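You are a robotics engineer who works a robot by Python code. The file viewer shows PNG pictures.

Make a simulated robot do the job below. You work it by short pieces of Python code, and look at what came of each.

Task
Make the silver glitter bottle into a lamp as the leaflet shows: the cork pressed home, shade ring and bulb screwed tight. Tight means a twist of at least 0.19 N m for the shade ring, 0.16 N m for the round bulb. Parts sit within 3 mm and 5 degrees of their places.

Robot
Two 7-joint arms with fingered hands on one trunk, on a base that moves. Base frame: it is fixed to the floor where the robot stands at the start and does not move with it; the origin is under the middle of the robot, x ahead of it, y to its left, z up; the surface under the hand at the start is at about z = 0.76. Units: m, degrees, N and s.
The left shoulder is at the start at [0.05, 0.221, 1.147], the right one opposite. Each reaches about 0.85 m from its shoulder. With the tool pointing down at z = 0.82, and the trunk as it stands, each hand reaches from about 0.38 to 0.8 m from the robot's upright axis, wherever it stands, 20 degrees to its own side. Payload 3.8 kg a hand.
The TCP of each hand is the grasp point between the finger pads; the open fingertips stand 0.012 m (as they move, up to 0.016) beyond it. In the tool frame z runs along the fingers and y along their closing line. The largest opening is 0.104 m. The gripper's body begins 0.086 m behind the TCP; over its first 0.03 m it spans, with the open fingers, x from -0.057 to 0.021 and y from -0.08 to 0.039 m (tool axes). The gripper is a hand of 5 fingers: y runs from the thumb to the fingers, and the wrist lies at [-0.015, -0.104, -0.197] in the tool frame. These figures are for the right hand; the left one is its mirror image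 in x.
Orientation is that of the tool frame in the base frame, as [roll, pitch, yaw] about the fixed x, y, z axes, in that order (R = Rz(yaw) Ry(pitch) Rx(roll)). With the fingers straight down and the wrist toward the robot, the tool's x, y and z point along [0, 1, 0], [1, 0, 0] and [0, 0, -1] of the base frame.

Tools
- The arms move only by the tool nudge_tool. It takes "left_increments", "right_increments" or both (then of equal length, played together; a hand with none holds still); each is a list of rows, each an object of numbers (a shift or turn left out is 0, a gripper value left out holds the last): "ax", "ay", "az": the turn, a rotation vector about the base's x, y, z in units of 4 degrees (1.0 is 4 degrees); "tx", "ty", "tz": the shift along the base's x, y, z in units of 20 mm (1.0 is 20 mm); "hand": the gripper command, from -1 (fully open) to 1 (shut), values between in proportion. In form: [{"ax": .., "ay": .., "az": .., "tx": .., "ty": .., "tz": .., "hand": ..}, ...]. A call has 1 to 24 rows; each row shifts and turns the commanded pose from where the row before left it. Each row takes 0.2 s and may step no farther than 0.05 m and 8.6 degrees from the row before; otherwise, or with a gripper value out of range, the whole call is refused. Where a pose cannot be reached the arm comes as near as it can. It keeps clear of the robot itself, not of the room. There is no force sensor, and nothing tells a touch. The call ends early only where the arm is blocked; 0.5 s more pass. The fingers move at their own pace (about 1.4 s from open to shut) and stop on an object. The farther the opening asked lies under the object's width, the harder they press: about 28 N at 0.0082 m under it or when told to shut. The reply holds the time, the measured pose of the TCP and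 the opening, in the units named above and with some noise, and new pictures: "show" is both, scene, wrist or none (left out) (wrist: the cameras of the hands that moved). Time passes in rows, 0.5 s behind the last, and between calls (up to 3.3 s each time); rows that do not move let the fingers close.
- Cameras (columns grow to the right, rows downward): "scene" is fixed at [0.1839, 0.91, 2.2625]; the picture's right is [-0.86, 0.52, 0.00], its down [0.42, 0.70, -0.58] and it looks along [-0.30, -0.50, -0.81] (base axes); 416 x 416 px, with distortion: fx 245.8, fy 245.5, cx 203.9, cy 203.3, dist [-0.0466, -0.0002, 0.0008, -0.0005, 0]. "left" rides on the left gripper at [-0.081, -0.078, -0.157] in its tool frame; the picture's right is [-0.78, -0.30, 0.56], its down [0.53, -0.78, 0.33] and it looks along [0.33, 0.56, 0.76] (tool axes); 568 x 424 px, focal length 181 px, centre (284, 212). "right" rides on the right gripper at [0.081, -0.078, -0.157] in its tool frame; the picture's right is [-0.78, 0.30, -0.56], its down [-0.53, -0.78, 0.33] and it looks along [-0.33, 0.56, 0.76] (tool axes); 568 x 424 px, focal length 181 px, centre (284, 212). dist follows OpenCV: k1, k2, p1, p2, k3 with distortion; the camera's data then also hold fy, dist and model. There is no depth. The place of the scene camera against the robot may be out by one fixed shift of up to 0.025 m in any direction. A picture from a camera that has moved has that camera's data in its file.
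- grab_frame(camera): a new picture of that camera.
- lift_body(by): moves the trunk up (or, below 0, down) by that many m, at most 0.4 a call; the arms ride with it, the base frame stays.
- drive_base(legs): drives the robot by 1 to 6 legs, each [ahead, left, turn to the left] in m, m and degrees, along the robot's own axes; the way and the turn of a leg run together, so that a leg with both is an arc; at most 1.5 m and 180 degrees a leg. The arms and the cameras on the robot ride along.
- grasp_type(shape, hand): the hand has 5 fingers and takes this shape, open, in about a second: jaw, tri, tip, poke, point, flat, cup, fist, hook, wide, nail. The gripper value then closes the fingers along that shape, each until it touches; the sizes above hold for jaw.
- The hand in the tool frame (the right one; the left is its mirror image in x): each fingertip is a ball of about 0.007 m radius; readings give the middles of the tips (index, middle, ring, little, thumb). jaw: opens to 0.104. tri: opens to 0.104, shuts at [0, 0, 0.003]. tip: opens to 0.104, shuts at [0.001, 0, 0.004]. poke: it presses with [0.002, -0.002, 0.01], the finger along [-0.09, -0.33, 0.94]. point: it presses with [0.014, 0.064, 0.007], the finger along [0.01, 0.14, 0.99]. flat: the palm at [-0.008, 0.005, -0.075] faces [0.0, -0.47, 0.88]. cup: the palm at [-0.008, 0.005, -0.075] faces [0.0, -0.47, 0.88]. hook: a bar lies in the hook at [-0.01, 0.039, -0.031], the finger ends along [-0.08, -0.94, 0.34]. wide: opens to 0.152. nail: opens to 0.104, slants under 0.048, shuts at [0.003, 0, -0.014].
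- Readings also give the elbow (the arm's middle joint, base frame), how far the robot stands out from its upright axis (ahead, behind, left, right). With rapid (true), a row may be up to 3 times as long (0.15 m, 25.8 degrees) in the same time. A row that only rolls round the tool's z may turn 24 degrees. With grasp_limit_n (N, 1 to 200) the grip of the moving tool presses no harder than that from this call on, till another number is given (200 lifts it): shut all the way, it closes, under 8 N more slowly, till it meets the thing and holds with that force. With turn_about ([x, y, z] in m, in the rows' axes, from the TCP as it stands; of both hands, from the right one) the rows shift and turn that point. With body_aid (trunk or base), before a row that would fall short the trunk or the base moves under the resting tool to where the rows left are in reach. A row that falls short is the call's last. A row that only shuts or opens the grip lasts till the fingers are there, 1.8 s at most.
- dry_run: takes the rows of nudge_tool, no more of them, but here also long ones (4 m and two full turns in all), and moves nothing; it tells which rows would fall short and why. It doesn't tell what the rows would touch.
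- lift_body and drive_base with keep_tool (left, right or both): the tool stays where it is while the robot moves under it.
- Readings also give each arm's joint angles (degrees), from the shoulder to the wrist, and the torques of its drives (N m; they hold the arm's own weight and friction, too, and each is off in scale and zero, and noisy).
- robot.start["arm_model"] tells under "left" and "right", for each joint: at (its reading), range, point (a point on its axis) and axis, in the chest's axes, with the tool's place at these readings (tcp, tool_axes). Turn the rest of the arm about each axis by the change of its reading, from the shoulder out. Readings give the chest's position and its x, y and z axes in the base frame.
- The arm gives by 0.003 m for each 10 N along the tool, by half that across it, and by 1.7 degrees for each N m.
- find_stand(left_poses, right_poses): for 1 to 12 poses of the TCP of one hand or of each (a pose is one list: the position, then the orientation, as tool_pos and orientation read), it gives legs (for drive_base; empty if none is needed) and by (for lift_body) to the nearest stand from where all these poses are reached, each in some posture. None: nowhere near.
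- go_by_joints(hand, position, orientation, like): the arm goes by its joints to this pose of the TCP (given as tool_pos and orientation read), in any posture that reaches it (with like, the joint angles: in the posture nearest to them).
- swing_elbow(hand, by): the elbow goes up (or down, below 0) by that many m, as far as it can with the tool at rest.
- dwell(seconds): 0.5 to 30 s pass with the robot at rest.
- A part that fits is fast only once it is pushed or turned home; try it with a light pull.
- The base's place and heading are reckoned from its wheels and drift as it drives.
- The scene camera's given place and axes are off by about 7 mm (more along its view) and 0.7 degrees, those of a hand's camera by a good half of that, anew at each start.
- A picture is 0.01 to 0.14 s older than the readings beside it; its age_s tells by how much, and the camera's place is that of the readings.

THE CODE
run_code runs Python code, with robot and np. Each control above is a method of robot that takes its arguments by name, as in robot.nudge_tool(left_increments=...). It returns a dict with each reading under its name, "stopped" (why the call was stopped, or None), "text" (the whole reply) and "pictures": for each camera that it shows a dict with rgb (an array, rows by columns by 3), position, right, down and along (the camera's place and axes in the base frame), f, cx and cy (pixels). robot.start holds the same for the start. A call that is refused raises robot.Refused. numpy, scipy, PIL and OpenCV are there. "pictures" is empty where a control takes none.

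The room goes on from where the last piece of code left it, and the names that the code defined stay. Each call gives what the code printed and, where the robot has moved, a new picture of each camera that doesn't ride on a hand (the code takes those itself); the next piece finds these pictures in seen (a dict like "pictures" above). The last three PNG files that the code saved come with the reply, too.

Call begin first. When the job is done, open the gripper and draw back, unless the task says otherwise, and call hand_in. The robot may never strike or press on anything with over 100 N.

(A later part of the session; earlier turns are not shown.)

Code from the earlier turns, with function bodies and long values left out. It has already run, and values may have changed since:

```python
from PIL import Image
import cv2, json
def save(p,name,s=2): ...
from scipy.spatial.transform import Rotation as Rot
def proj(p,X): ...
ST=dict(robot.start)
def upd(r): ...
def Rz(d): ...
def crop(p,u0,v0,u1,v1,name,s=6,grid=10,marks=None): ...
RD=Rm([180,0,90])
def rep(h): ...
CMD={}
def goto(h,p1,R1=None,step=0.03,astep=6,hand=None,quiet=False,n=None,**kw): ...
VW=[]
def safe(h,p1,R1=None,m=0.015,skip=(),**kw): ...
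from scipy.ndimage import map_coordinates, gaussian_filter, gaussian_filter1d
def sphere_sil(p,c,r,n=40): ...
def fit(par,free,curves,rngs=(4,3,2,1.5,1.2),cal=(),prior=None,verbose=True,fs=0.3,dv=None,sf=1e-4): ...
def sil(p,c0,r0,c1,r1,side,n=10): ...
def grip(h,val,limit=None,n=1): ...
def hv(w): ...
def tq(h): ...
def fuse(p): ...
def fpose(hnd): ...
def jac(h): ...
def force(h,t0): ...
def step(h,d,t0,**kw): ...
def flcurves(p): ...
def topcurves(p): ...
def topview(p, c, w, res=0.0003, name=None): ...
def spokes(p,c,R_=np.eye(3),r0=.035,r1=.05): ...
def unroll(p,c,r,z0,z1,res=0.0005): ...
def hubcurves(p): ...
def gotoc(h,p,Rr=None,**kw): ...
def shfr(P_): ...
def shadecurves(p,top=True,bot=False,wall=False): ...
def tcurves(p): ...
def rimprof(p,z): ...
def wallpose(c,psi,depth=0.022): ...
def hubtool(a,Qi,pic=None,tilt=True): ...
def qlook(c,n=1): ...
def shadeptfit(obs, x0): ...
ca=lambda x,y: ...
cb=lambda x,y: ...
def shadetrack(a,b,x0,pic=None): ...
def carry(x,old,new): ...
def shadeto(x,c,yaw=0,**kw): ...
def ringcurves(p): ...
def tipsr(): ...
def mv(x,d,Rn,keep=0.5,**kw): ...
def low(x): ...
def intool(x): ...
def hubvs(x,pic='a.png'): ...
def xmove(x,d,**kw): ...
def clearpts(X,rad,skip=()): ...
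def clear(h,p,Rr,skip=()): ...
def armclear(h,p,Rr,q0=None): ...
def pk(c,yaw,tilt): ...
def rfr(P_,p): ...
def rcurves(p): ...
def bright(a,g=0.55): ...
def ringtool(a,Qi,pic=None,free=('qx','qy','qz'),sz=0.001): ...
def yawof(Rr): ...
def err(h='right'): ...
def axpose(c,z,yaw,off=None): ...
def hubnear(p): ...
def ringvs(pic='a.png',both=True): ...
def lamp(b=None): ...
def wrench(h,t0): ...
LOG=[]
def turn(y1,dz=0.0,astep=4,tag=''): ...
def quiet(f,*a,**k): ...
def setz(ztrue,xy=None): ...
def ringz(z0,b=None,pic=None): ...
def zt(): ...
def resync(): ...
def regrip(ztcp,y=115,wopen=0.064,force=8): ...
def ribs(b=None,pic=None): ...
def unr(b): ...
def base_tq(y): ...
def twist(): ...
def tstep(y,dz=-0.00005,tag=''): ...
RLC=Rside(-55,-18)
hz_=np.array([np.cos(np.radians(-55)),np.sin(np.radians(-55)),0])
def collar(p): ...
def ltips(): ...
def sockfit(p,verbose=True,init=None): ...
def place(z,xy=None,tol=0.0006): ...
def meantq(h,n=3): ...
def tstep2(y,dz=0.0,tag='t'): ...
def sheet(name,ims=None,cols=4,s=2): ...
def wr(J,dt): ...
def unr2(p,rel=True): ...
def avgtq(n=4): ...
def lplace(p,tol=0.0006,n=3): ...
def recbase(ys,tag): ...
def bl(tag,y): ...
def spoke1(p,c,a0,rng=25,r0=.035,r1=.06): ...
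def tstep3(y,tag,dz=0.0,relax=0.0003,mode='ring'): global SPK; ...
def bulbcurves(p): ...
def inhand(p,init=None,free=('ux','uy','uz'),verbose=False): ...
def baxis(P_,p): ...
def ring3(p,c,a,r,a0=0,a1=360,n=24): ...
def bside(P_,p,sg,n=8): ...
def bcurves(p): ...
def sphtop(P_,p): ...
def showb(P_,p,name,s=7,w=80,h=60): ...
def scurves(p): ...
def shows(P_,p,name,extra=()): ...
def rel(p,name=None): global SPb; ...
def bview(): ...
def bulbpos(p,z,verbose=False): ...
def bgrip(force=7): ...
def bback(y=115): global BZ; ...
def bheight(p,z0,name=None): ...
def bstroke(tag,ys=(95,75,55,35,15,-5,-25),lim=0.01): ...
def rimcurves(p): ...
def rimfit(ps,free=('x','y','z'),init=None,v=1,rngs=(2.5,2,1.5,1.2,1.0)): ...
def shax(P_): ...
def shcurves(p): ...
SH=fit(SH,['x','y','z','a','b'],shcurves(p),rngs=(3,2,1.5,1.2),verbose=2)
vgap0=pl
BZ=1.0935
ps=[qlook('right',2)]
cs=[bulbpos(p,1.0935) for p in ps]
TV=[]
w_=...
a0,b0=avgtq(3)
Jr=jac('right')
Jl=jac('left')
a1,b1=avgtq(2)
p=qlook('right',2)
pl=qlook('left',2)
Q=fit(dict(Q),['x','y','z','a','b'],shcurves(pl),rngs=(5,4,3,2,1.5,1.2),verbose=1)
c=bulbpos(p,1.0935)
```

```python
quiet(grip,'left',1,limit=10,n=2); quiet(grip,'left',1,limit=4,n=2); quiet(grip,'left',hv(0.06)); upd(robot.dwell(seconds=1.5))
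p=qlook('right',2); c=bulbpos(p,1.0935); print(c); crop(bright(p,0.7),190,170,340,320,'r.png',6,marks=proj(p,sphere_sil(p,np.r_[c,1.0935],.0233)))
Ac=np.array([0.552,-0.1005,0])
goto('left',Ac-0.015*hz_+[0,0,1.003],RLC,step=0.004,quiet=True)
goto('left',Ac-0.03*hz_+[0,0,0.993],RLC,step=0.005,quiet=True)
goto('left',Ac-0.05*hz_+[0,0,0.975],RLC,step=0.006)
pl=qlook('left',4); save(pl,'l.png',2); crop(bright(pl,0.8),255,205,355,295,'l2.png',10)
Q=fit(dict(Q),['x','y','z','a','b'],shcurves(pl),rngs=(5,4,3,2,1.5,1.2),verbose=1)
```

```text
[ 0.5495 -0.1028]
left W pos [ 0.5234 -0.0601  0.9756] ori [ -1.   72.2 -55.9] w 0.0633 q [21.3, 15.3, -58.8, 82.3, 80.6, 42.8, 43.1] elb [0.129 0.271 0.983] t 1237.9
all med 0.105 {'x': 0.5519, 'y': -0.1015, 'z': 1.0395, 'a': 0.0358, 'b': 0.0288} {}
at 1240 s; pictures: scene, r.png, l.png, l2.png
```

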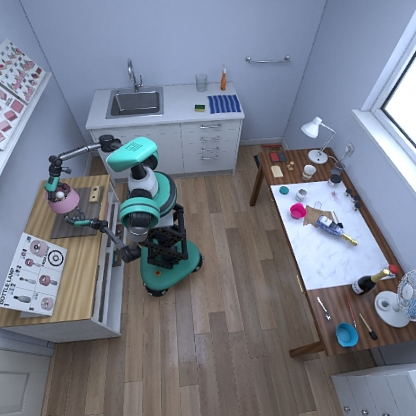

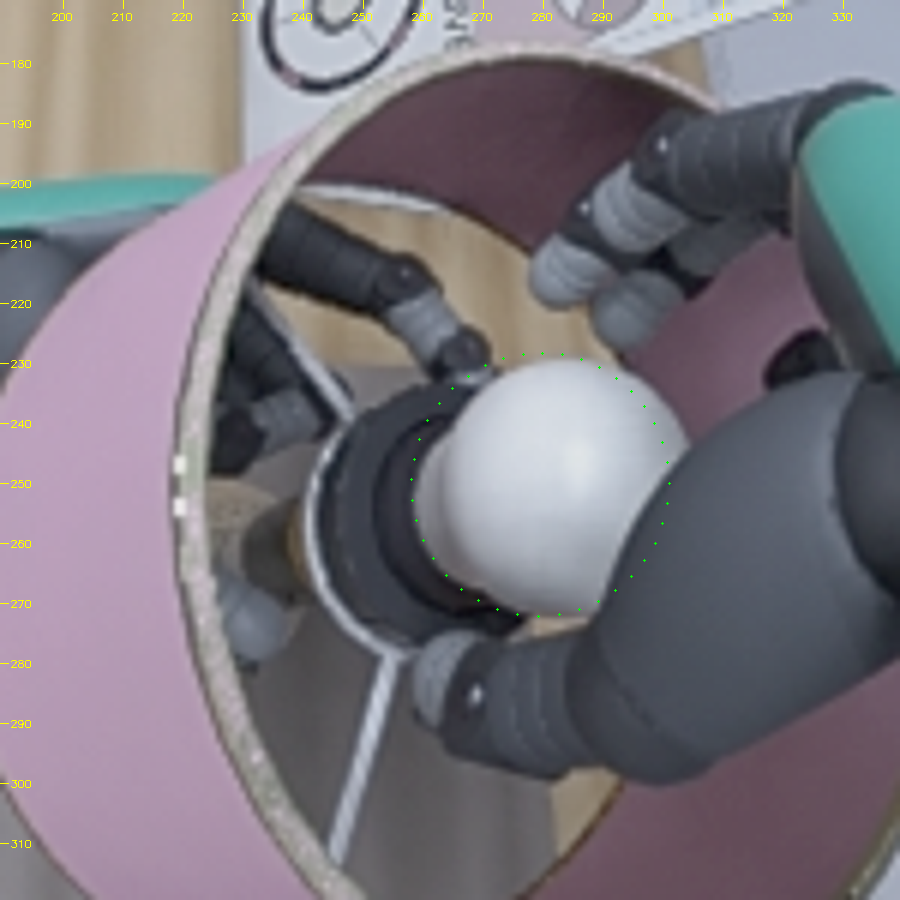

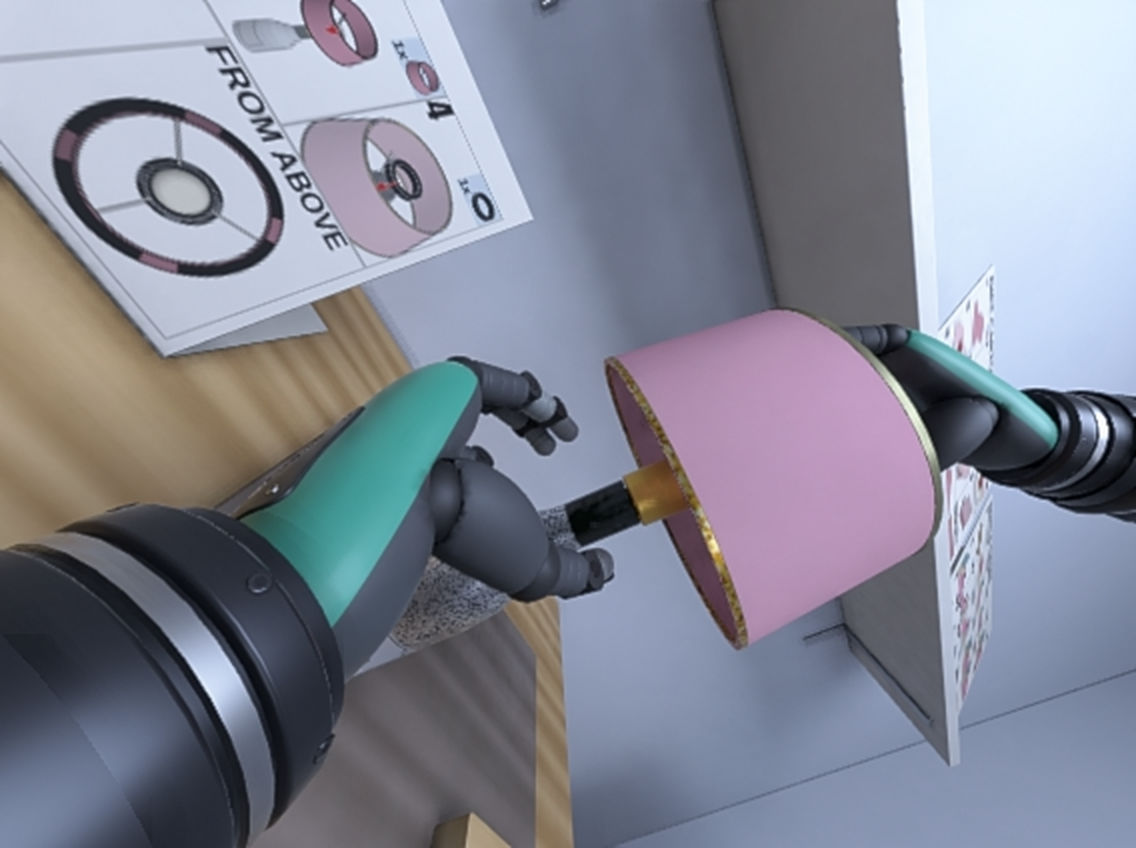

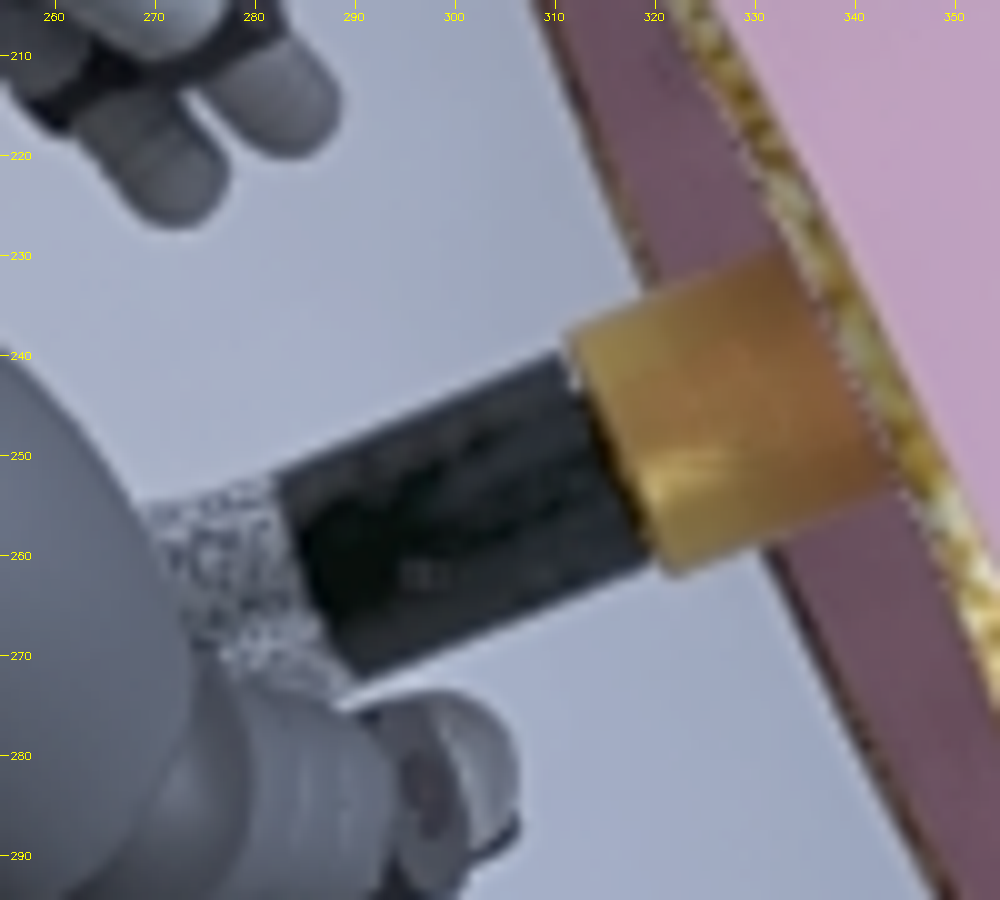

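```python
resync(); goto('right',CMD['right'][0]+[0.002,-0.002,0.012],step=0.004,quiet=True)
goto('right',np.r_[CMD['right'][0][:2],1.16],step=0.01)
pt=qlook('right',3); crop(pt,150,160,350,340,'r.png',5)
safe('right',np.array([0.55,-0.07,1.20]),Rz(50)@RD,step=0.015)
quiet(grip,'right',hv(0.034),limit=8); tipsr()
hv1=qlook('left',3); save(hv1,'l.png',2)
```

```text
right W pos [ 0.5513 -0.1008  1.1594] ori [-179.8    0.   149.7] w 0.0641 q [88.5, 40.1, -66.3, 84.6, 94.6, -75.1, -16.2] elb [ 0.267 -0.386  1.246] t 1242.7
clear ('shade', 0.024)
right W pos [ 0.55   -0.0691  1.2002] ori [-179.7    0.2  139.9] w 0.0641 q [93.7, 36.2, -67.9, 85.8, 89.1, -76.0, 0.0] elb [ 0.276 -0.373  1.268] t 1245.4
tips [[0.0082, 0.0237, 0.0038], [-0.008, 0.0236, 0.0038], [-0.0004, -0.0247, 0.0028]] 0.0326
at 1248 s; pictures: scene, r.png, l.png
```

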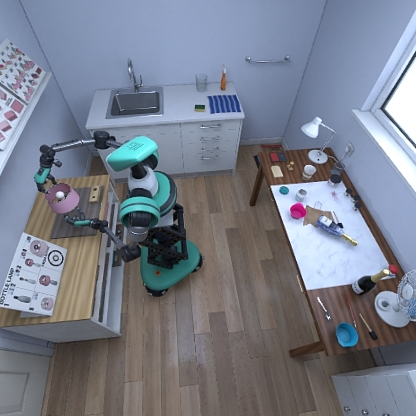

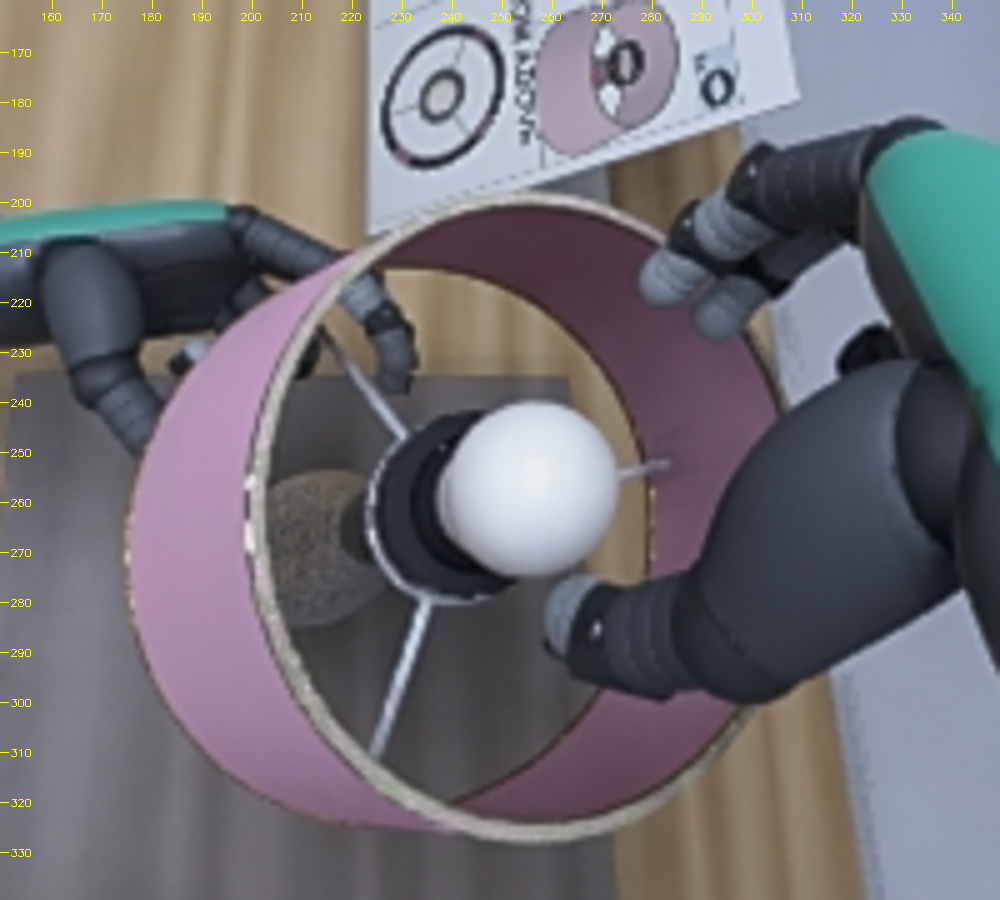

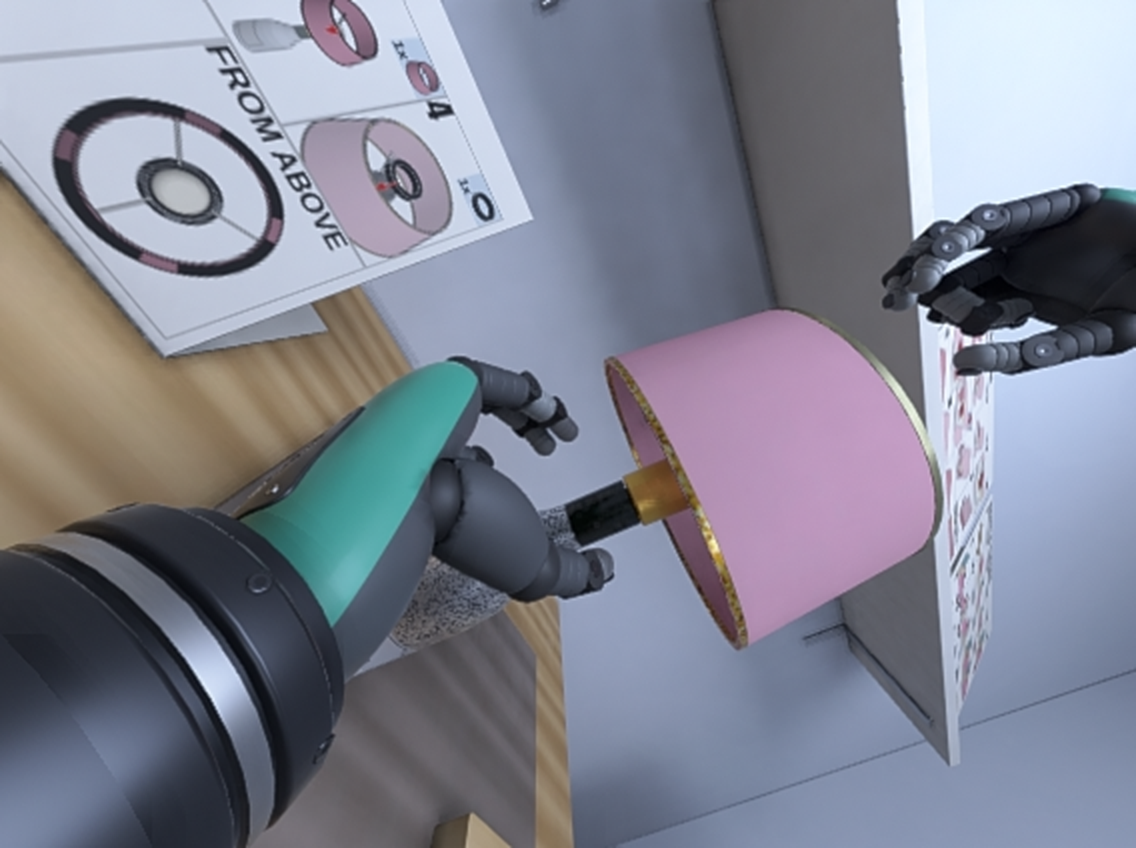

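```python
def rect(p,x=0.0,s=8000):
    t_,R_=p['rt']; ys=np.arange(-0.07,0.07,1/s); zs=np.arange(-0.10,0.03,1/s); Y,Z=np.meshgrid(ys,zs)
    X=t_+np.stack([0*Y+x,Y,Z],-1).reshape(-1,3)@R_.T; uv=proj(p,X).reshape(*Y.shape,2).astype(np.float32)
    im=cv2.remap(bright(p,0.6)['rgb'],uv[...,0],uv[...,1],cv2.INTER_CUBIC)
    f=lambda y,z:(int((y+0.07)*s),int((z+0.10)*s))
    zr=0.0105  # ring top in tool z
    cv2.circle(im,f(-0.0005,zr-0.0400),int(0.0233*s),(0,255,0),1)
    for sg in(1,-1):
        cv2.polylines(im,[np.array([f(sg*.028,zr+.012),f(sg*.028,zr),f(sg*.019,zr),f(sg*.019,zr-.0115),f(sg*.0163,zr-.0115),f(sg*.0175,zr-.024)])],False,(0,255,0),1)
    for tp in np.array(p['st']['right_fingertips']): cv2.circle(im,f(tp[1],tp[2]),int(.007*s),(255,255,0),1)
    return im
Image.fromarray(rect(hv1)).save('a.png'); print(ST['right_fingertips'])
```

```text
[[0.0082, 0.0237, 0.0038], [-0.008, 0.0236, 0.0038], [-0.0261, -0.0071, -0.056], [-0.0358, -0.0089, -0.0615], [-0.0004, -0.0247, 0.0028]]
at 1248 s; pictures: a.png
```

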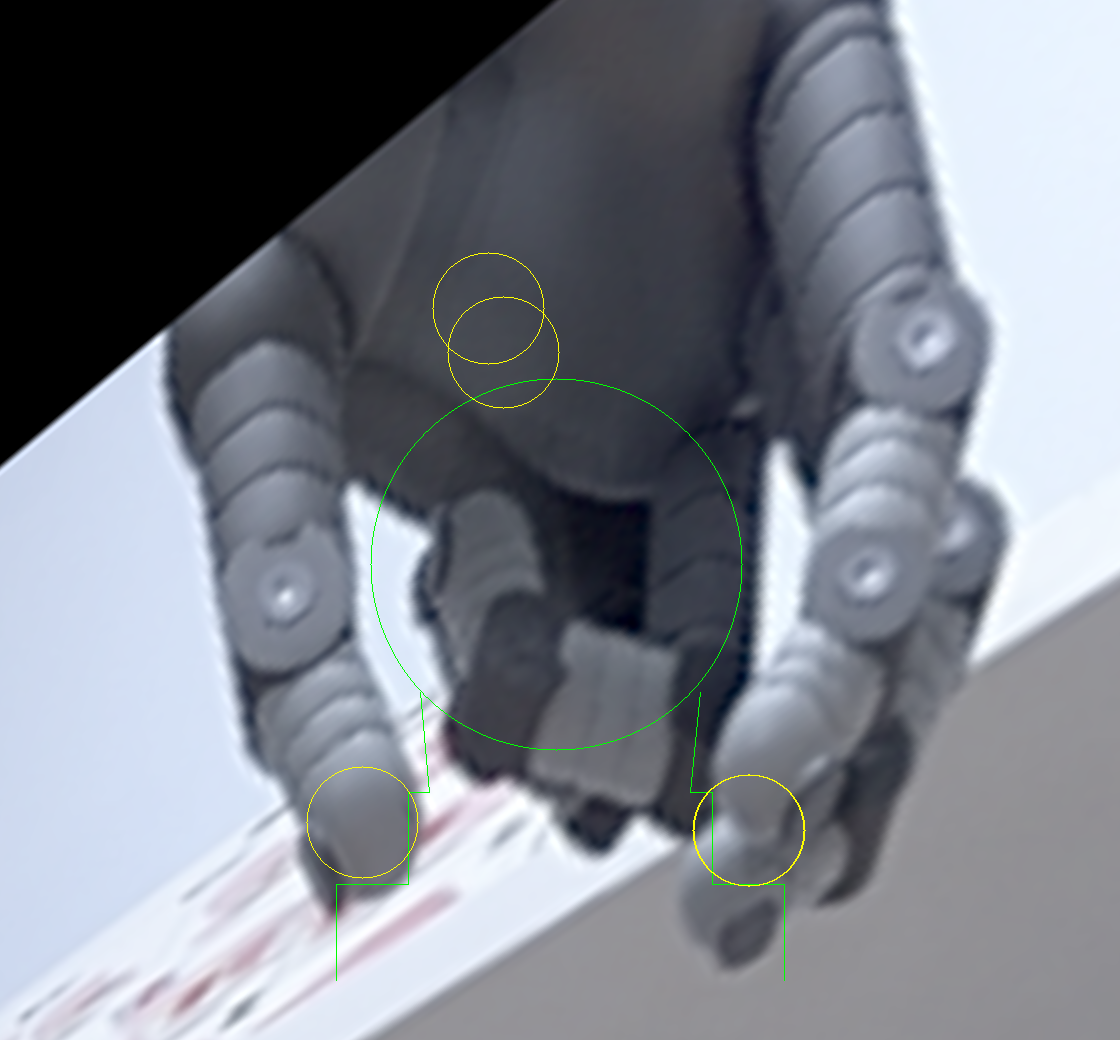

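```python
Image.fromarray(rect(hv1,x=-0.026)).save('a.png')
pr=qlook('right',2); t_,R_=pr['tool']
crop(bright(pr,0.7),230,170,380,310,'r.png',7,marks=proj(pr,sphere_sil(pr,t_+R_@np.array([-0.0005,-0.0005,-0.0295]),.0233,n=80)))
```

```text
at 1249 s; pictures: scene, a.png, r.png
```

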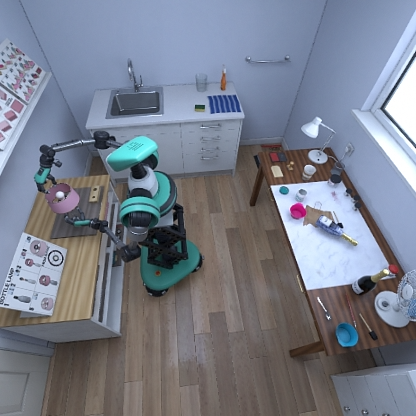

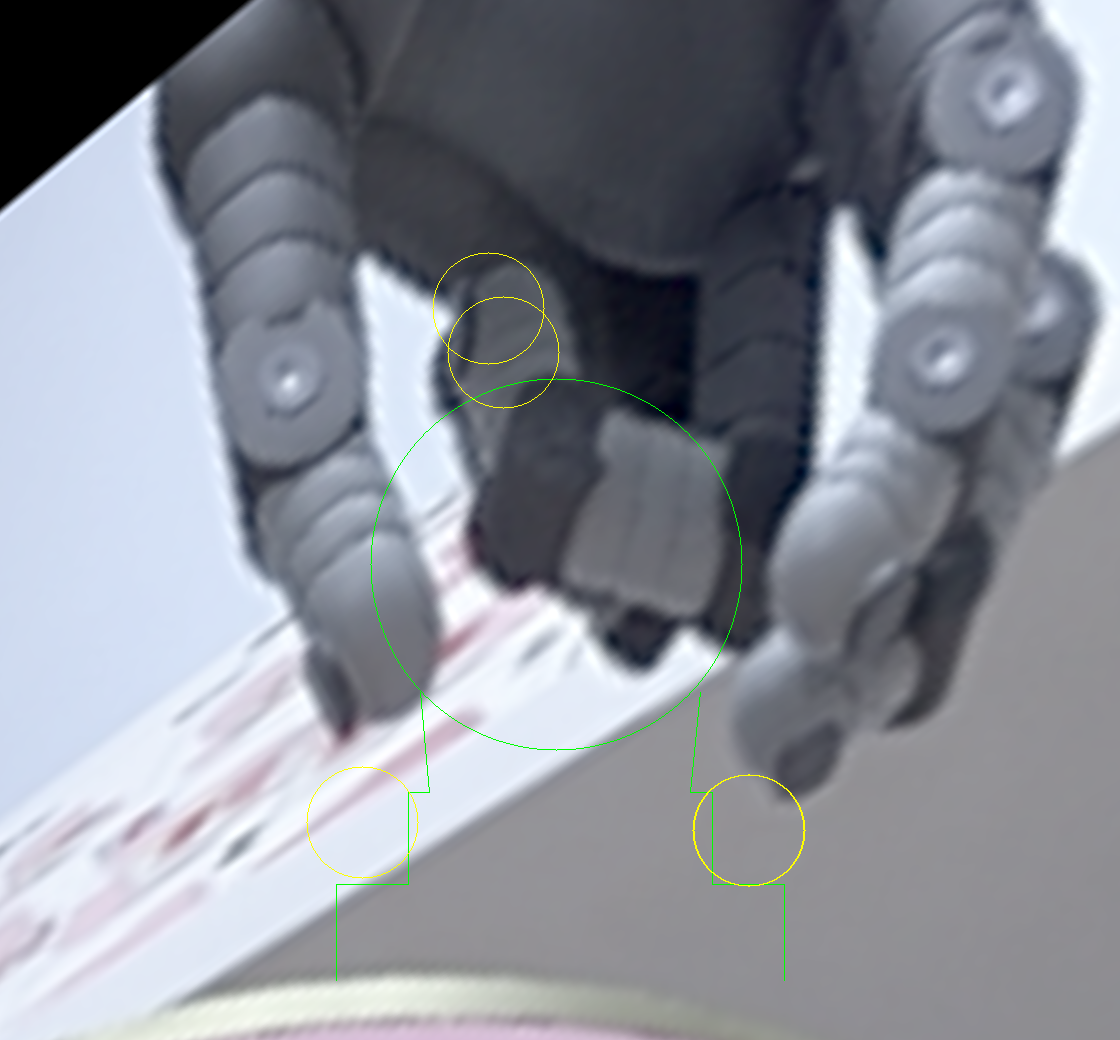

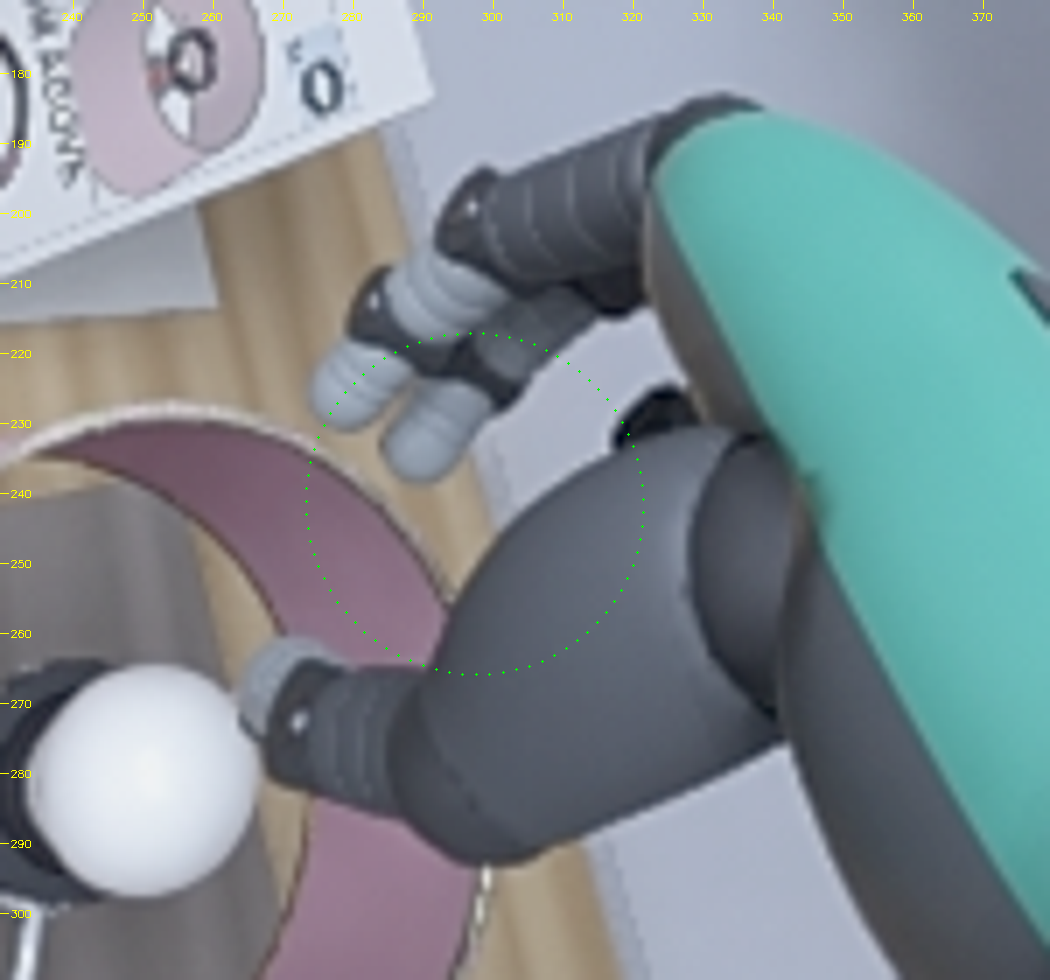

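```python
def colax(P_): return np.array([P_['x'],P_['y'],P_['z']]),Rot.from_rotvec([P_['a'],P_['b'],0]).as_matrix()[:,2]
def ccurves(p):
    def sd(P_,p,s): c,ax=colax(P_); return sil(p,c+ax*0.002,.0166,c+ax*0.022,.0166,s,12)
    def nk(P_,p,s): return sil(p,np.array([P_['nx'],P_['ny'],0.965]),.01444,np.array([P_['nx'],P_['ny'],0.997]),.01444,s,14)
    return [('c+',p,lambda P_,p:sd(P_,p,1),0,False),('c-',p,lambda P_,p:sd(P_,p,-1),0,False),('n+',p,lambda P_,p:nk(P_,p,1),0,False),('n-',p,lambda P_,p:nk(P_,p,-1),0,False)]
UB=fit(dict(ux=0.553,uy=-0.104,uz=1.093,ur=0.0233),['ux','uy','uz'],bulbcurves(pt)+bulbcurves(pr),rngs=(3,2,1.5,1.2),verbose=2)
UB2=fit(dict(UB,uz=1.093),['ux','uy'],bulbcurves(pt)+bulbcurves(pr),rngs=(3,2,1.5,1.2),verbose=2)
CP=fit(dict(x=0.553,y=-0.102,z=1.001,a=0.02,b=0.01,nx=0.553,ny=-0.102),['nx','ny'],ccurves(hv1)[2:],rngs=(3,2,1.5,1.2),verbose=2)
CP=fit(CP,['x','y'],ccurves(hv1)[:2],rngs=(3,2,1.5,1.2),verbose=2)
print(hv1['position'])
def unrollgap(p,c,name=None):
    # view of the neck rectified to a vertical plane through the axis
    d=p['position']-np.r_[c,1.0]; d[2]=0; d/=np.linalg.norm(d); e=np.cross([0,0,1.],d)
    Y,Z=np.meshgrid(np.arange(-0.022,0.022,1e-4),np.arange(1.02,0.955,-1e-4)); X=np.r_[c,0]+Y[...,None]*e+Z[...,None]*[0,0,1.]
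    uv=proj(p,X.reshape(-1,3)).reshape(*Y.shape,2).astype(np.float32); im=cv2.remap(bright(p,0.8)['rgb'],uv[...,0],uv[...,1],cv2.INTER_CUBIC)
    for z in np.arange(1.015,0.955,-0.005): cv2.line(im,(0,int((1.02-z)*1e4)),(15,int((1.02-z)*1e4)),(255,255,0),1); cv2.putText(im,'%.3f'%z,(17,int((1.02-z)*1e4)+4),0,.35,(255,255,0),1)
    return im
def neckxy(p,c):
    P_=fit(dict(nx=c[0],ny=c[1]),['nx','ny'],ccurves(p)[2:],rngs=(3,2,1.5,1.2),verbose=0,prior=dict(nx=(c[0],.001),ny=(c[1],.001))); return np.array([P_['nx'],P_['ny']])
sheet('s.png',[unrollgap(VW[184],neckxy(VW[184],(0.560,-0.1023))),unrollgap(vgap0,neckxy(vgap0,(0.5534,-0.0994))),unrollgap(hv1,neckxy(hv1,(0.5525,-0.102)))],cols=3,s=0.9)
print(neckxy(hv1,(0.5525,-0.102)))
```

```text
sph/334 n37 0.17 -0.02 | sph/336 n29 0.26 +0.02
all med 0.193 {'ux': 0.5536, 'uy': -0.1034, 'uz': 1.093} {}
sph/334 n37 0.17 -0.02 | sph/336 n29 0.26 +0.02
all med 0.193 {'ux': 0.5536, 'uy': -0.1034} {}
n+/335 n13 0.04 -0.01 | n-/335 n14 0.05 +0.01
all med 0.048 {'nx': 0.5547, 'ny': -0.1017} {}
c+/335 n12 0.10 +0.02 | c-/335 n12 0.04 +0.00
all med 0.057 {'x': 0.5536, 'y': -0.1012} {}
[0.3606 0.0382 1.0046]
[ 0.5536 -0.101 ]
at 1249 s; pictures: s.png
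```

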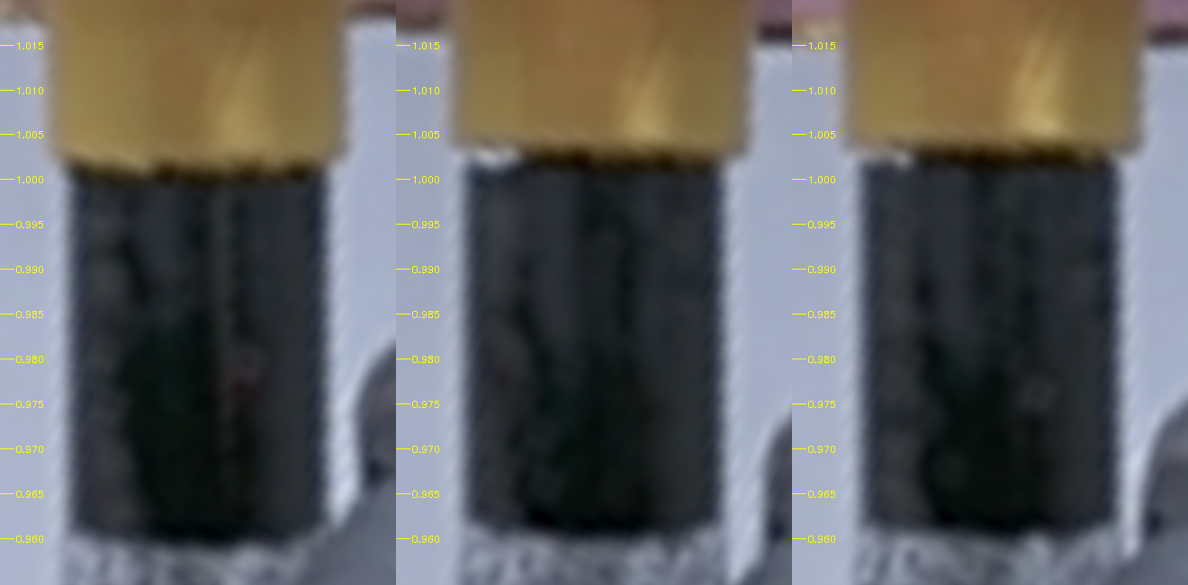

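```python
A0=np.array([0.5536,-0.1015,0])
goto('left',A0-0.03*hz_+[0,0,0.993],RLC,step=0.006,quiet=True)
goto('left',A0-0.015*hz_+[0,0,1.003],RLC,step=0.004,quiet=True)
lplace(A0+[0,0,1.0155]-0.0042*hz_+0.001*RLC[:,1]); ltips()
tl0=tq('left')
for f in (4,10,16,22):
    quiet(grip,'left',1,limit=f,n=3); print(f,end=''); ltips(); print(force('left',tl0).round(1))
_,tl0=avgtq(2)
def lshade():
    global Q
    p=qlook('left',2); Q=fit(dict(Q),['x','y','z','a','b'],shcurves(p),rngs=(3,2,1.5,1.2),verbose=0); print('   shade',{k:round(float(Q[k]),4) for k in 'xyzab'}); return p
lshade()
for i in range(5):
    e,F=step('left',np.array([0,0,-0.001]),tl0); ltips()
    if F[2]<-14: break
lshade(); print(ST['left_fingertips'])
```

```text
left at [ 0.5519 -0.098   1.0154] aim [ 0.552  -0.0975  1.0155]
  z 1.0248 r 0.0384 az 38.8;  z 1.0091 r 0.0376 az 31.5;  z 1.0163 r 0.0384 az -144.3; w 0.0633
4  z 1.0248 r 0.0197 az 42.6;  z 1.0090 r 0.0198 az 23.9;  z 1.0162 r 0.0250 az -146.4; w 0.0271
[ 0.1 -1.2 -2.4]
10  z 1.0251 r 0.0189 az 42.5;  z 1.0087 r 0.0193 az 27.3;  z 1.0162 r 0.0249 az -148.0; w 0.0258
[ 0.3 -1.4 -1.8]
16  z 1.0251 r 0.0191 az 42.6;  z 1.0085 r 0.0181 az 28.8;  z 1.0163 r 0.0248 az -148.4; w 0.0261
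[ 0.4 -1.6 -2.4]
22  z 1.0250 r 0.0192 az 42.8;  z 1.0084 r 0.0182 az 29.1;  z 1.0162 r 0.0231 az -146.7; w 0.0241
[-1.1 -0.9 -1.9]
   shade {'x': 0.5518, 'y': -0.1036, 'z': 1.0401, 'a': 0.0346, 'b': 0.0186}
cmd z 1.0139 lag [ 1.7 -0.2  1.3] F [-1.   0.3 -1.2] w 0.024 [ 6.96 -2.68  1.3   3.43 -0.81  0.12 -0.21]
  z 1.0248 r 0.0194 az 42.0;  z 1.0083 r 0.0185 az 28.3;  z 1.0171 r 0.0235 az -146.1; w 0.024
cmd z 1.0129 lag [1.5 0.1 2.1] F [-1.8  0.8 -1.7] w 0.024 [ 6.02 -1.85  1.73  3.67 -0.76  0.06 -0.16]
  z 1.0247 r 0.0194 az 43.0;  z 1.0081 r 0.0184 az 29.4;  z 1.0170 r 0.0235 az -146.9; w 0.024
cmd z 1.0119 lag [1.6 0.1 3.2] F [-1.4  0.8 -3.1] w 0.024 [ 5.25 -1.58  1.64  3.01 -0.62 -0.06 -0.22]
  z 1.0248 r 0.0194 az 42.8;  z 1.0083 r 0.0186 az 29.1;  z 1.0169 r 0.0235 az -147.0; w 0.024
cmd z 1.0109 lag [2.4 1.2 4. ] F [-1.9  0.4 -4.3] w 0.024 [ 4.94 -1.34  0.63  2.41 -0.53 -0.29 -0.23]
  z 1.0247 r 0.0208 az 43.7;  z 1.0082 r 0.0199 az 30.9;  z 1.0167 r 0.0221 az -148.2; w 0.024
cmd z 1.0099 lag [2.2 1.  4.6] F [-1.5 -0.2 -6.2] w 0.0237 [ 4.1  -1.62  0.02  1.2  -0.38 -0.54 -0.32]
  z 1.0243 r 0.0205 az 43.8;  z 1.0078 r 0.0195 az 30.7;  z 1.0164 r 0.0225 az -148.1; w 0.0237
   shade {'x': 0.553, 'y': -0.1028, 'z': 1.0411, 'a': 0.0267, 'b': 0.0165}
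[[-0.0089, 0.0183, 0.0042], [0.0082, 0.0175, 0.0034], [0.025, -0.0043, -0.0648], [0.0366, -0.0053, -0.0706], [-0.0009, -0.0244, 0.0035]]
at 1264 s; pictures: scene
```

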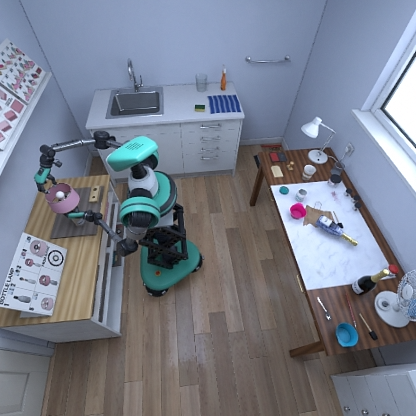

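```python
for i in range(7):
    e,F=step('left',np.array([0,0,-0.0015]),tl0); ltips()
    if F[2]<-15 or fpose('left')[0][2]<1.0115: break
lshade(); print(ST['left_fingertips'],wr(jac('left'),tq('left')-tl0).round(2))
```

```text
cmd z 1.0084 lag [2.3 1.3 6.2] F [-1.1 -0.5 -8. ] w 0.0237 [ 3.59 -0.84 -0.61  0.51 -0.18 -0.76 -0.37]
  z 1.0245 r 0.0207 az 44.1;  z 1.0080 r 0.0198 az 31.2;  z 1.0165 r 0.0222 az -148.4; w 0.0237
cmd z 1.0069 lag [ 0.8 -0.2  6.9] F [-0.5 -0.2 -9.6] w 0.0237 [ 2.41  0.57  0.05  0.01 -0.04 -0.86 -0.46]
  z 1.0236 r 0.0187 az 44.1;  z 1.0071 r 0.0178 az 29.5;  z 1.0157 r 0.0243 az -147.3; w 0.0237
cmd z 1.0054 lag [ 1.1 -0.1  7.8] F [  0.1  -1.3 -11.5] w 0.0237 [ 1.94  0.67 -0.77 -1.27  0.05 -1.2  -0.59]
  z 1.0230 r 0.0189 az 43.7;  z 1.0066 r 0.0180 az 29.2;  z 1.0150 r 0.0240 az -147.1; w 0.0237
cmd z 1.0039 lag [ 0.6 -0.1  9. ] F [ -1.8  -0.6 -13.2] w 0.0241 [ 0.81  0.88 -1.57 -2.4   0.09 -1.29 -0.66]
  z 1.0227 r 0.0186 az 44.8;  z 1.0063 r 0.0177 az 30.0;  z 1.0148 r 0.0244 az -147.6; w 0.0241
cmd z 1.0024 lag [ 0.6  0.9 11.3] F [ -0.8  -1.2 -15.1] w 0.0242 [ 0.23  1.26 -2.17 -3.13  0.37 -1.61 -0.66]
  z 1.0242 r 0.0204 az 47.0;  z 1.0070 r 0.0181 az 32.8;  z 1.0162 r 0.0234 az -152.6; w 0.0242
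   shade {'x': 0.5501, 'y': -0.1013, 'z': 1.0383, 'a': 0.073, 'b': 0.045}
[[-0.0096, 0.0195, 0.0043], [0.0082, 0.0175, 0.0034], [0.025, -0.0043, -0.0648], [0.0366, -0.0053, -0.0706], [-0.0008, -0.0238, 0.0027]] [  0.33  -2.   -15.64   0.04   0.     0.2 ]
at 1267 s; pictures: scene
```

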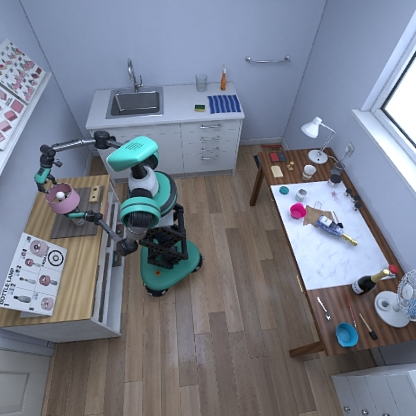

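```python
save(VW[-1],'a.png',2); rep('left')
goto('left',CMD['left'][0]+[0,0,0.011],step=0.002,quiet=True); print(force('left',tl0).round(1), fpose('left')[0]-CMD['left'][0]); lshade()
def lrelease_look(Ac):
    global Q
    quiet(grip,'left',1,limit=10,n=2); quiet(grip,'left',1,limit=4,n=2); quiet(grip,'left',hv(0.06)); upd(robot.dwell(seconds=1.0))
    goto('left',Ac-0.015*hz_+[0,0,1.003],RLC,step=0.004,quiet=True)
    goto('left',Ac-0.03*hz_+[0,0,0.993],RLC,step=0.005,quiet=True)
    goto('left',Ac-0.05*hz_+[0,0,0.975],RLC,step=0.006)
    p=qlook('left',4); Q=fit(dict(Q,a=0.03,b=0.02),['x','y','z','a','b'],shcurves(p),rngs=(5,4,3,2,1.5,1.2),verbose=1); return p
g2=lrelease_look(A0); c=neckxy(g2,A0[:2]); print(c)
sheet('s.png',[unrollgap(VW[184],neckxy(VW[184],(0.560,-0.1023))),unrollgap(hv1,neckxy(hv1,(0.5525,-0.102))),unrollgap(g2,c)],cols=3,s=0.9)
```

```text
left W pos [ 0.5513 -0.0968  1.0131] ori [  0.6  71.1 -54.2] w 0.0238 q [25.4, 7.4, -56.7, 77.0, 82.0, 40.0, 39.4] elb [0.148 0.236 0.993] t 1267.4
[ 2.8 -1.4 -2.4] [0.0009 0.0007 0.0015]
   shade {'x': 0.5504, 'y': -0.102, 'z': 1.0383, 'a': 0.0682, 'b': 0.0408}
left W pos [ 0.5258 -0.0604  0.9734] ori [ -0.2  72.2 -55.1] w 0.0609 q [21.6, 14.8, -59.0, 81.1, 80.1, 42.9, 44.0] elb [0.131 0.269 0.983] t 1277.7
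all med 0.214 {'x': 0.5496, 'y': -0.101, 'z': 1.0377, 'a': 0.0553, 'b': 0.0324} {}
[ 0.553  -0.1026]
at 1280 s; pictures: scene, a.png, s.png
```

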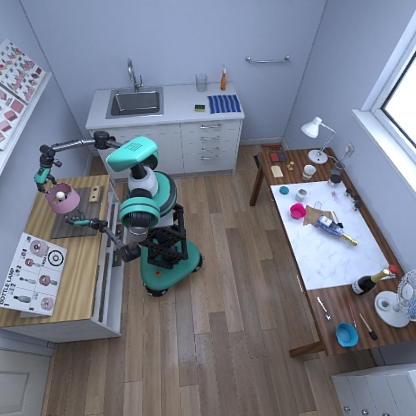

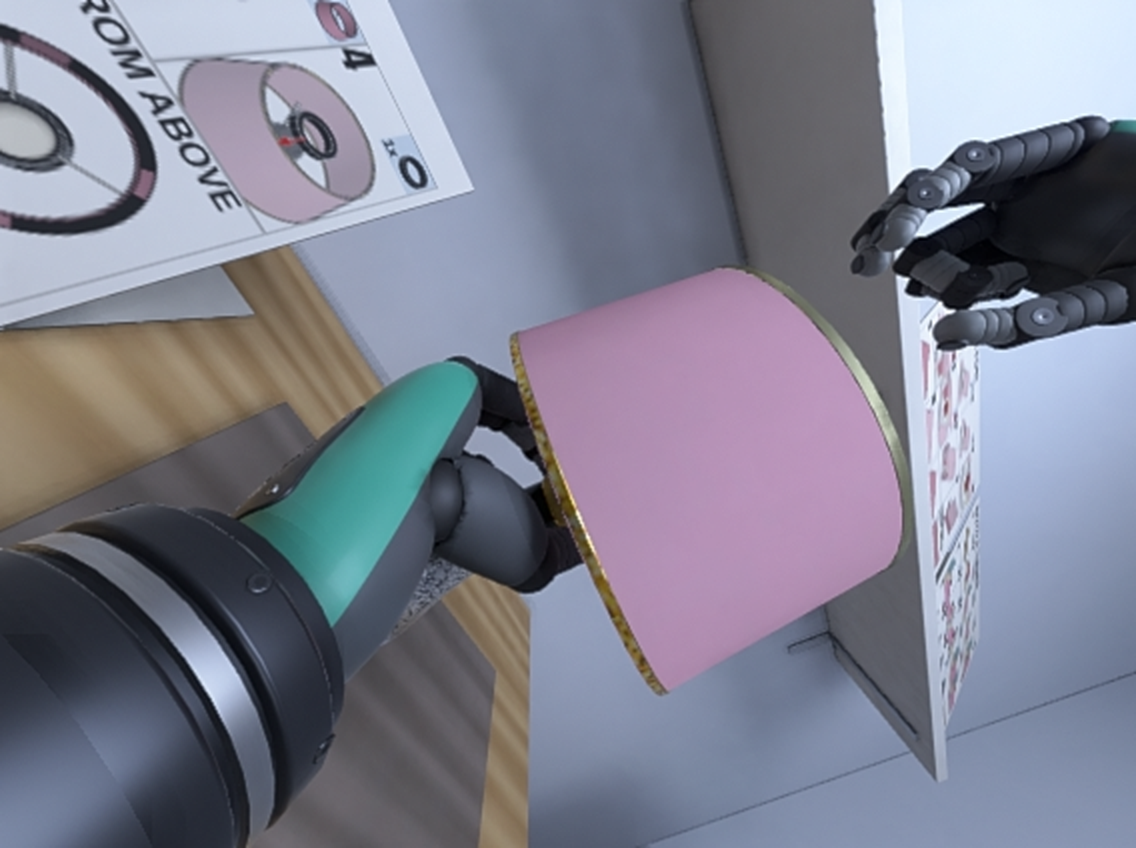

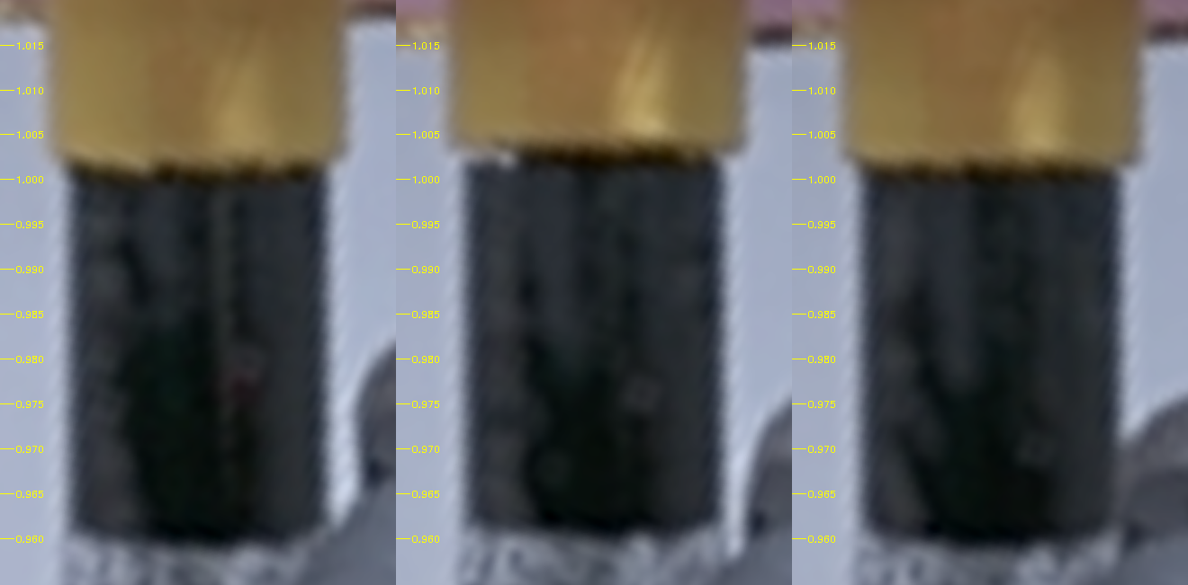

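```python
def gapm(p,c):
    d=p['position']-np.r_[c,1.0]; a0=np.arctan2(d[1],d[0]); out=[]
    for r,z0,z1,ch,an in ((0.0166,0.996,1.007,0,(-55,-30,0,30,55)),(0.0145,0.955,0.968,2,(-40,-20,0,20,40))):
        zs=np.arange(z0,z1,1e-4); res=[]
        for a in an:
            A=a0+np.radians(np.linspace(a-12,a+12,9)); X=np.stack([c[0]+r*np.cos(A)[None]+0*zs[:,None],c[1]+r*np.sin(A)[None]+0*zs[:,None],zs[:,None]+0*A[None]],-1)
            uv=proj(p,X.reshape(-1,3)); v=map_coordinates(p['rgb'][...,ch].astype(float),[uv[:,1],uv[:,0]],order=3).reshape(len(zs),-1).mean(1)
            g=np.abs(gaussian_filter1d(v,3,order=1)); k=np.argmax(g[5:-5])+5; w=slice(max(k-8,0),k+9); res.append((zs[w]*g[w]).sum()/g[w].sum())
        out.append(np.array(res))
    print(p['id'],'collar',((out[0]-out[1].mean())*1e3).round(2),'mean %.2f'%((out[0].mean()-out[1].mean())*1e3),'glit %.4f'%out[1].mean())
gapm(VW[184],neckxy(VW[184],(0.560,-0.1023))); gapm(vgap0,neckxy(vgap0,(0.5534,-0.0994))); gapm(hv1,neckxy(hv1,(0.5525,-0.102))); gapm(g2,c)
crop(g2,280,130,490,340,'a.png',5,marks=np.vstack([proj(g2,c_[2](Q,g2)) for c_ in shcurves(g2)]))
```

```text
184 collar [40.58 39.87 40.08 40.19 40.86] mean 40.32 glit 0.9620
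307 collar [39.14 39.26 40.85 40.75 40.95] mean 40.19 glit 0.9626
335 collar [39.14 41.72 40.95 41.43 41.65] mean 40.98 glit 0.9628
341 collar [40.86 40.1  40.28 40.2  38.69] mean 40.02 glit 0.9617
at 1280 s; pictures: a.png
```

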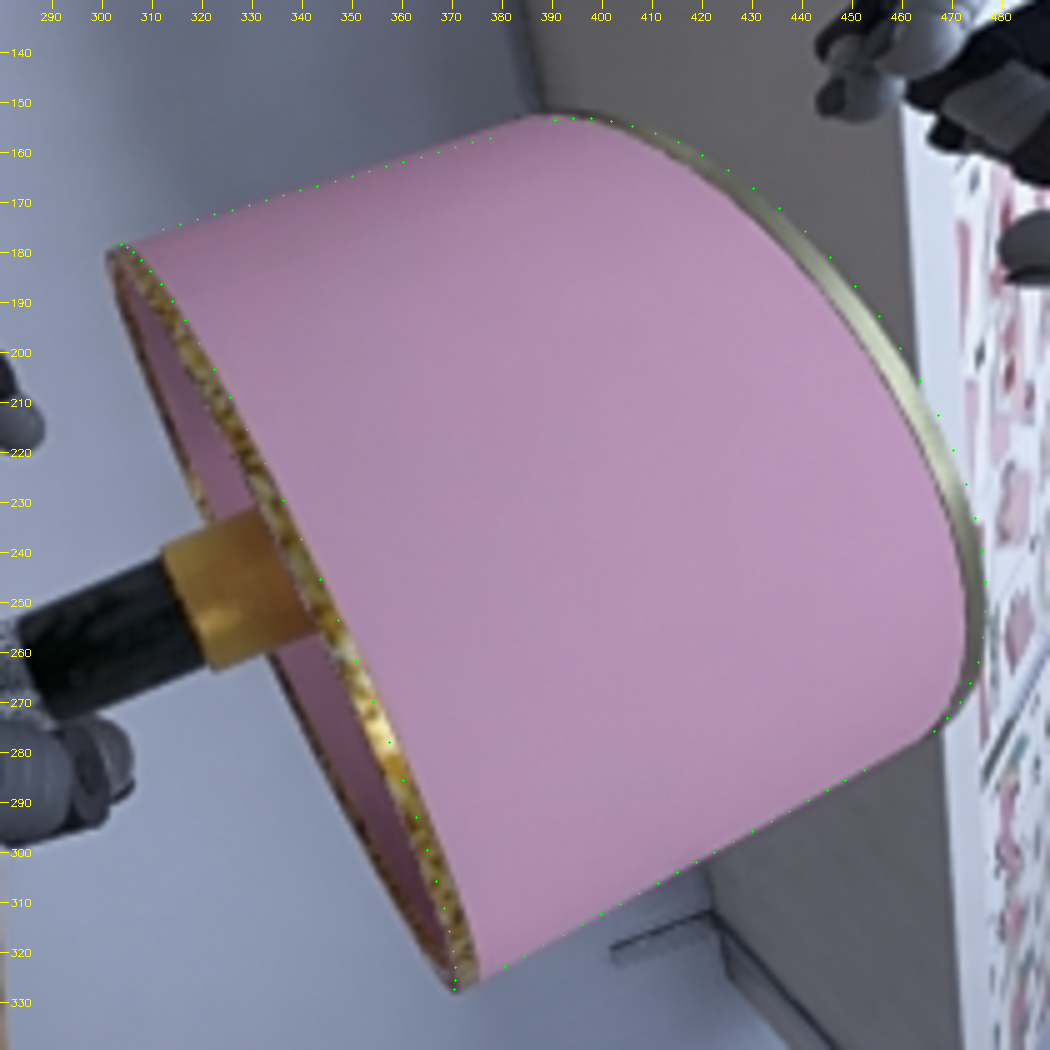

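```python
def shcurves2(p):
    def far(P_,p): c,ax=shax(P_); return np.vstack([ring3(p,c-ax*P_['h0'],-ax,P_['rb']-0.001,a0,a1,n=14) for a0,a1 in((100,160),(200,260))])
    return shcurves(p)+[('far',p,far,0,False)]
for p,c0 in ((VW[184],(0.560,-0.1023)),(vgap0,(0.5534,-0.1)),(hv1,(0.5536,-0.102)),(g2,(0.553,-0.1026))):
    Qn=dict(SH,x=c0[0],y=c0[1],z=1.0395,a=0.012,b=0.012)
    Qn=fit(Qn,['x','y','z','a','b'],shcurves2(p)[1:],rngs=(3,2,1.5),verbose=0)
    Qn=fit(Qn,['x','y','z','a','b'],shcurves2(p),rngs=(1.5,1.2,1.0),verbose=2)
crop(g2,280,130,490,340,'a.png',5,marks=np.vstack([proj(g2,c_[2](Qn,g2)) for c_ in shcurves2(g2)]))
Q=Qn
```

```text
bot/184 n25 0.37 +0.10 | top/184 n21 0.41 -0.29 | s+/184 n20 0.11 +0.07 | s-/184 n19 0.31 -0.31 | far/184 n28 0.10 -0.02
all med 0.204 {'x': 0.5594, 'y': -0.1022, 'z': 1.0402, 'a': -0.0086, 'b': -0.0} {}
bot/307 n29 0.25 +0.18 | top/307 n27 0.33 -0.24 | s+/307 n20 0.18 +0.18 | s-/307 n20 0.36 -0.36 | far/307 n28 0.09 -0.08
all med 0.237 {'x': 0.5537, 'y': -0.0998, 'z': 1.0409, 'a': 0.0322, 'b': -0.0085} {}
bot/335 n25 0.54 +0.24 | top/335 n25 0.37 -0.35 | s+/335 n20 0.17 +0.17 | s-/335 n20 0.37 -0.37 | far/335 n28 0.10 -0.09
all med 0.257 {'x': 0.5532, 'y': -0.1028, 'z': 1.0411, 'a': 0.0236, 'b': 0.0146} {}
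bot/341 n27 0.42 +0.18 | top/341 n25 0.52 -0.52 | s+/341 n20 0.21 +0.21 | s-/341 n20 0.37 -0.37 | far/341 n28 0.16 -0.15
all med 0.247 {'x': 0.5511, 'y': -0.1027, 'z': 1.0397, 'a': 0.0002, 'b': -0.003} {}
at 1280 s; pictures: a.png
```

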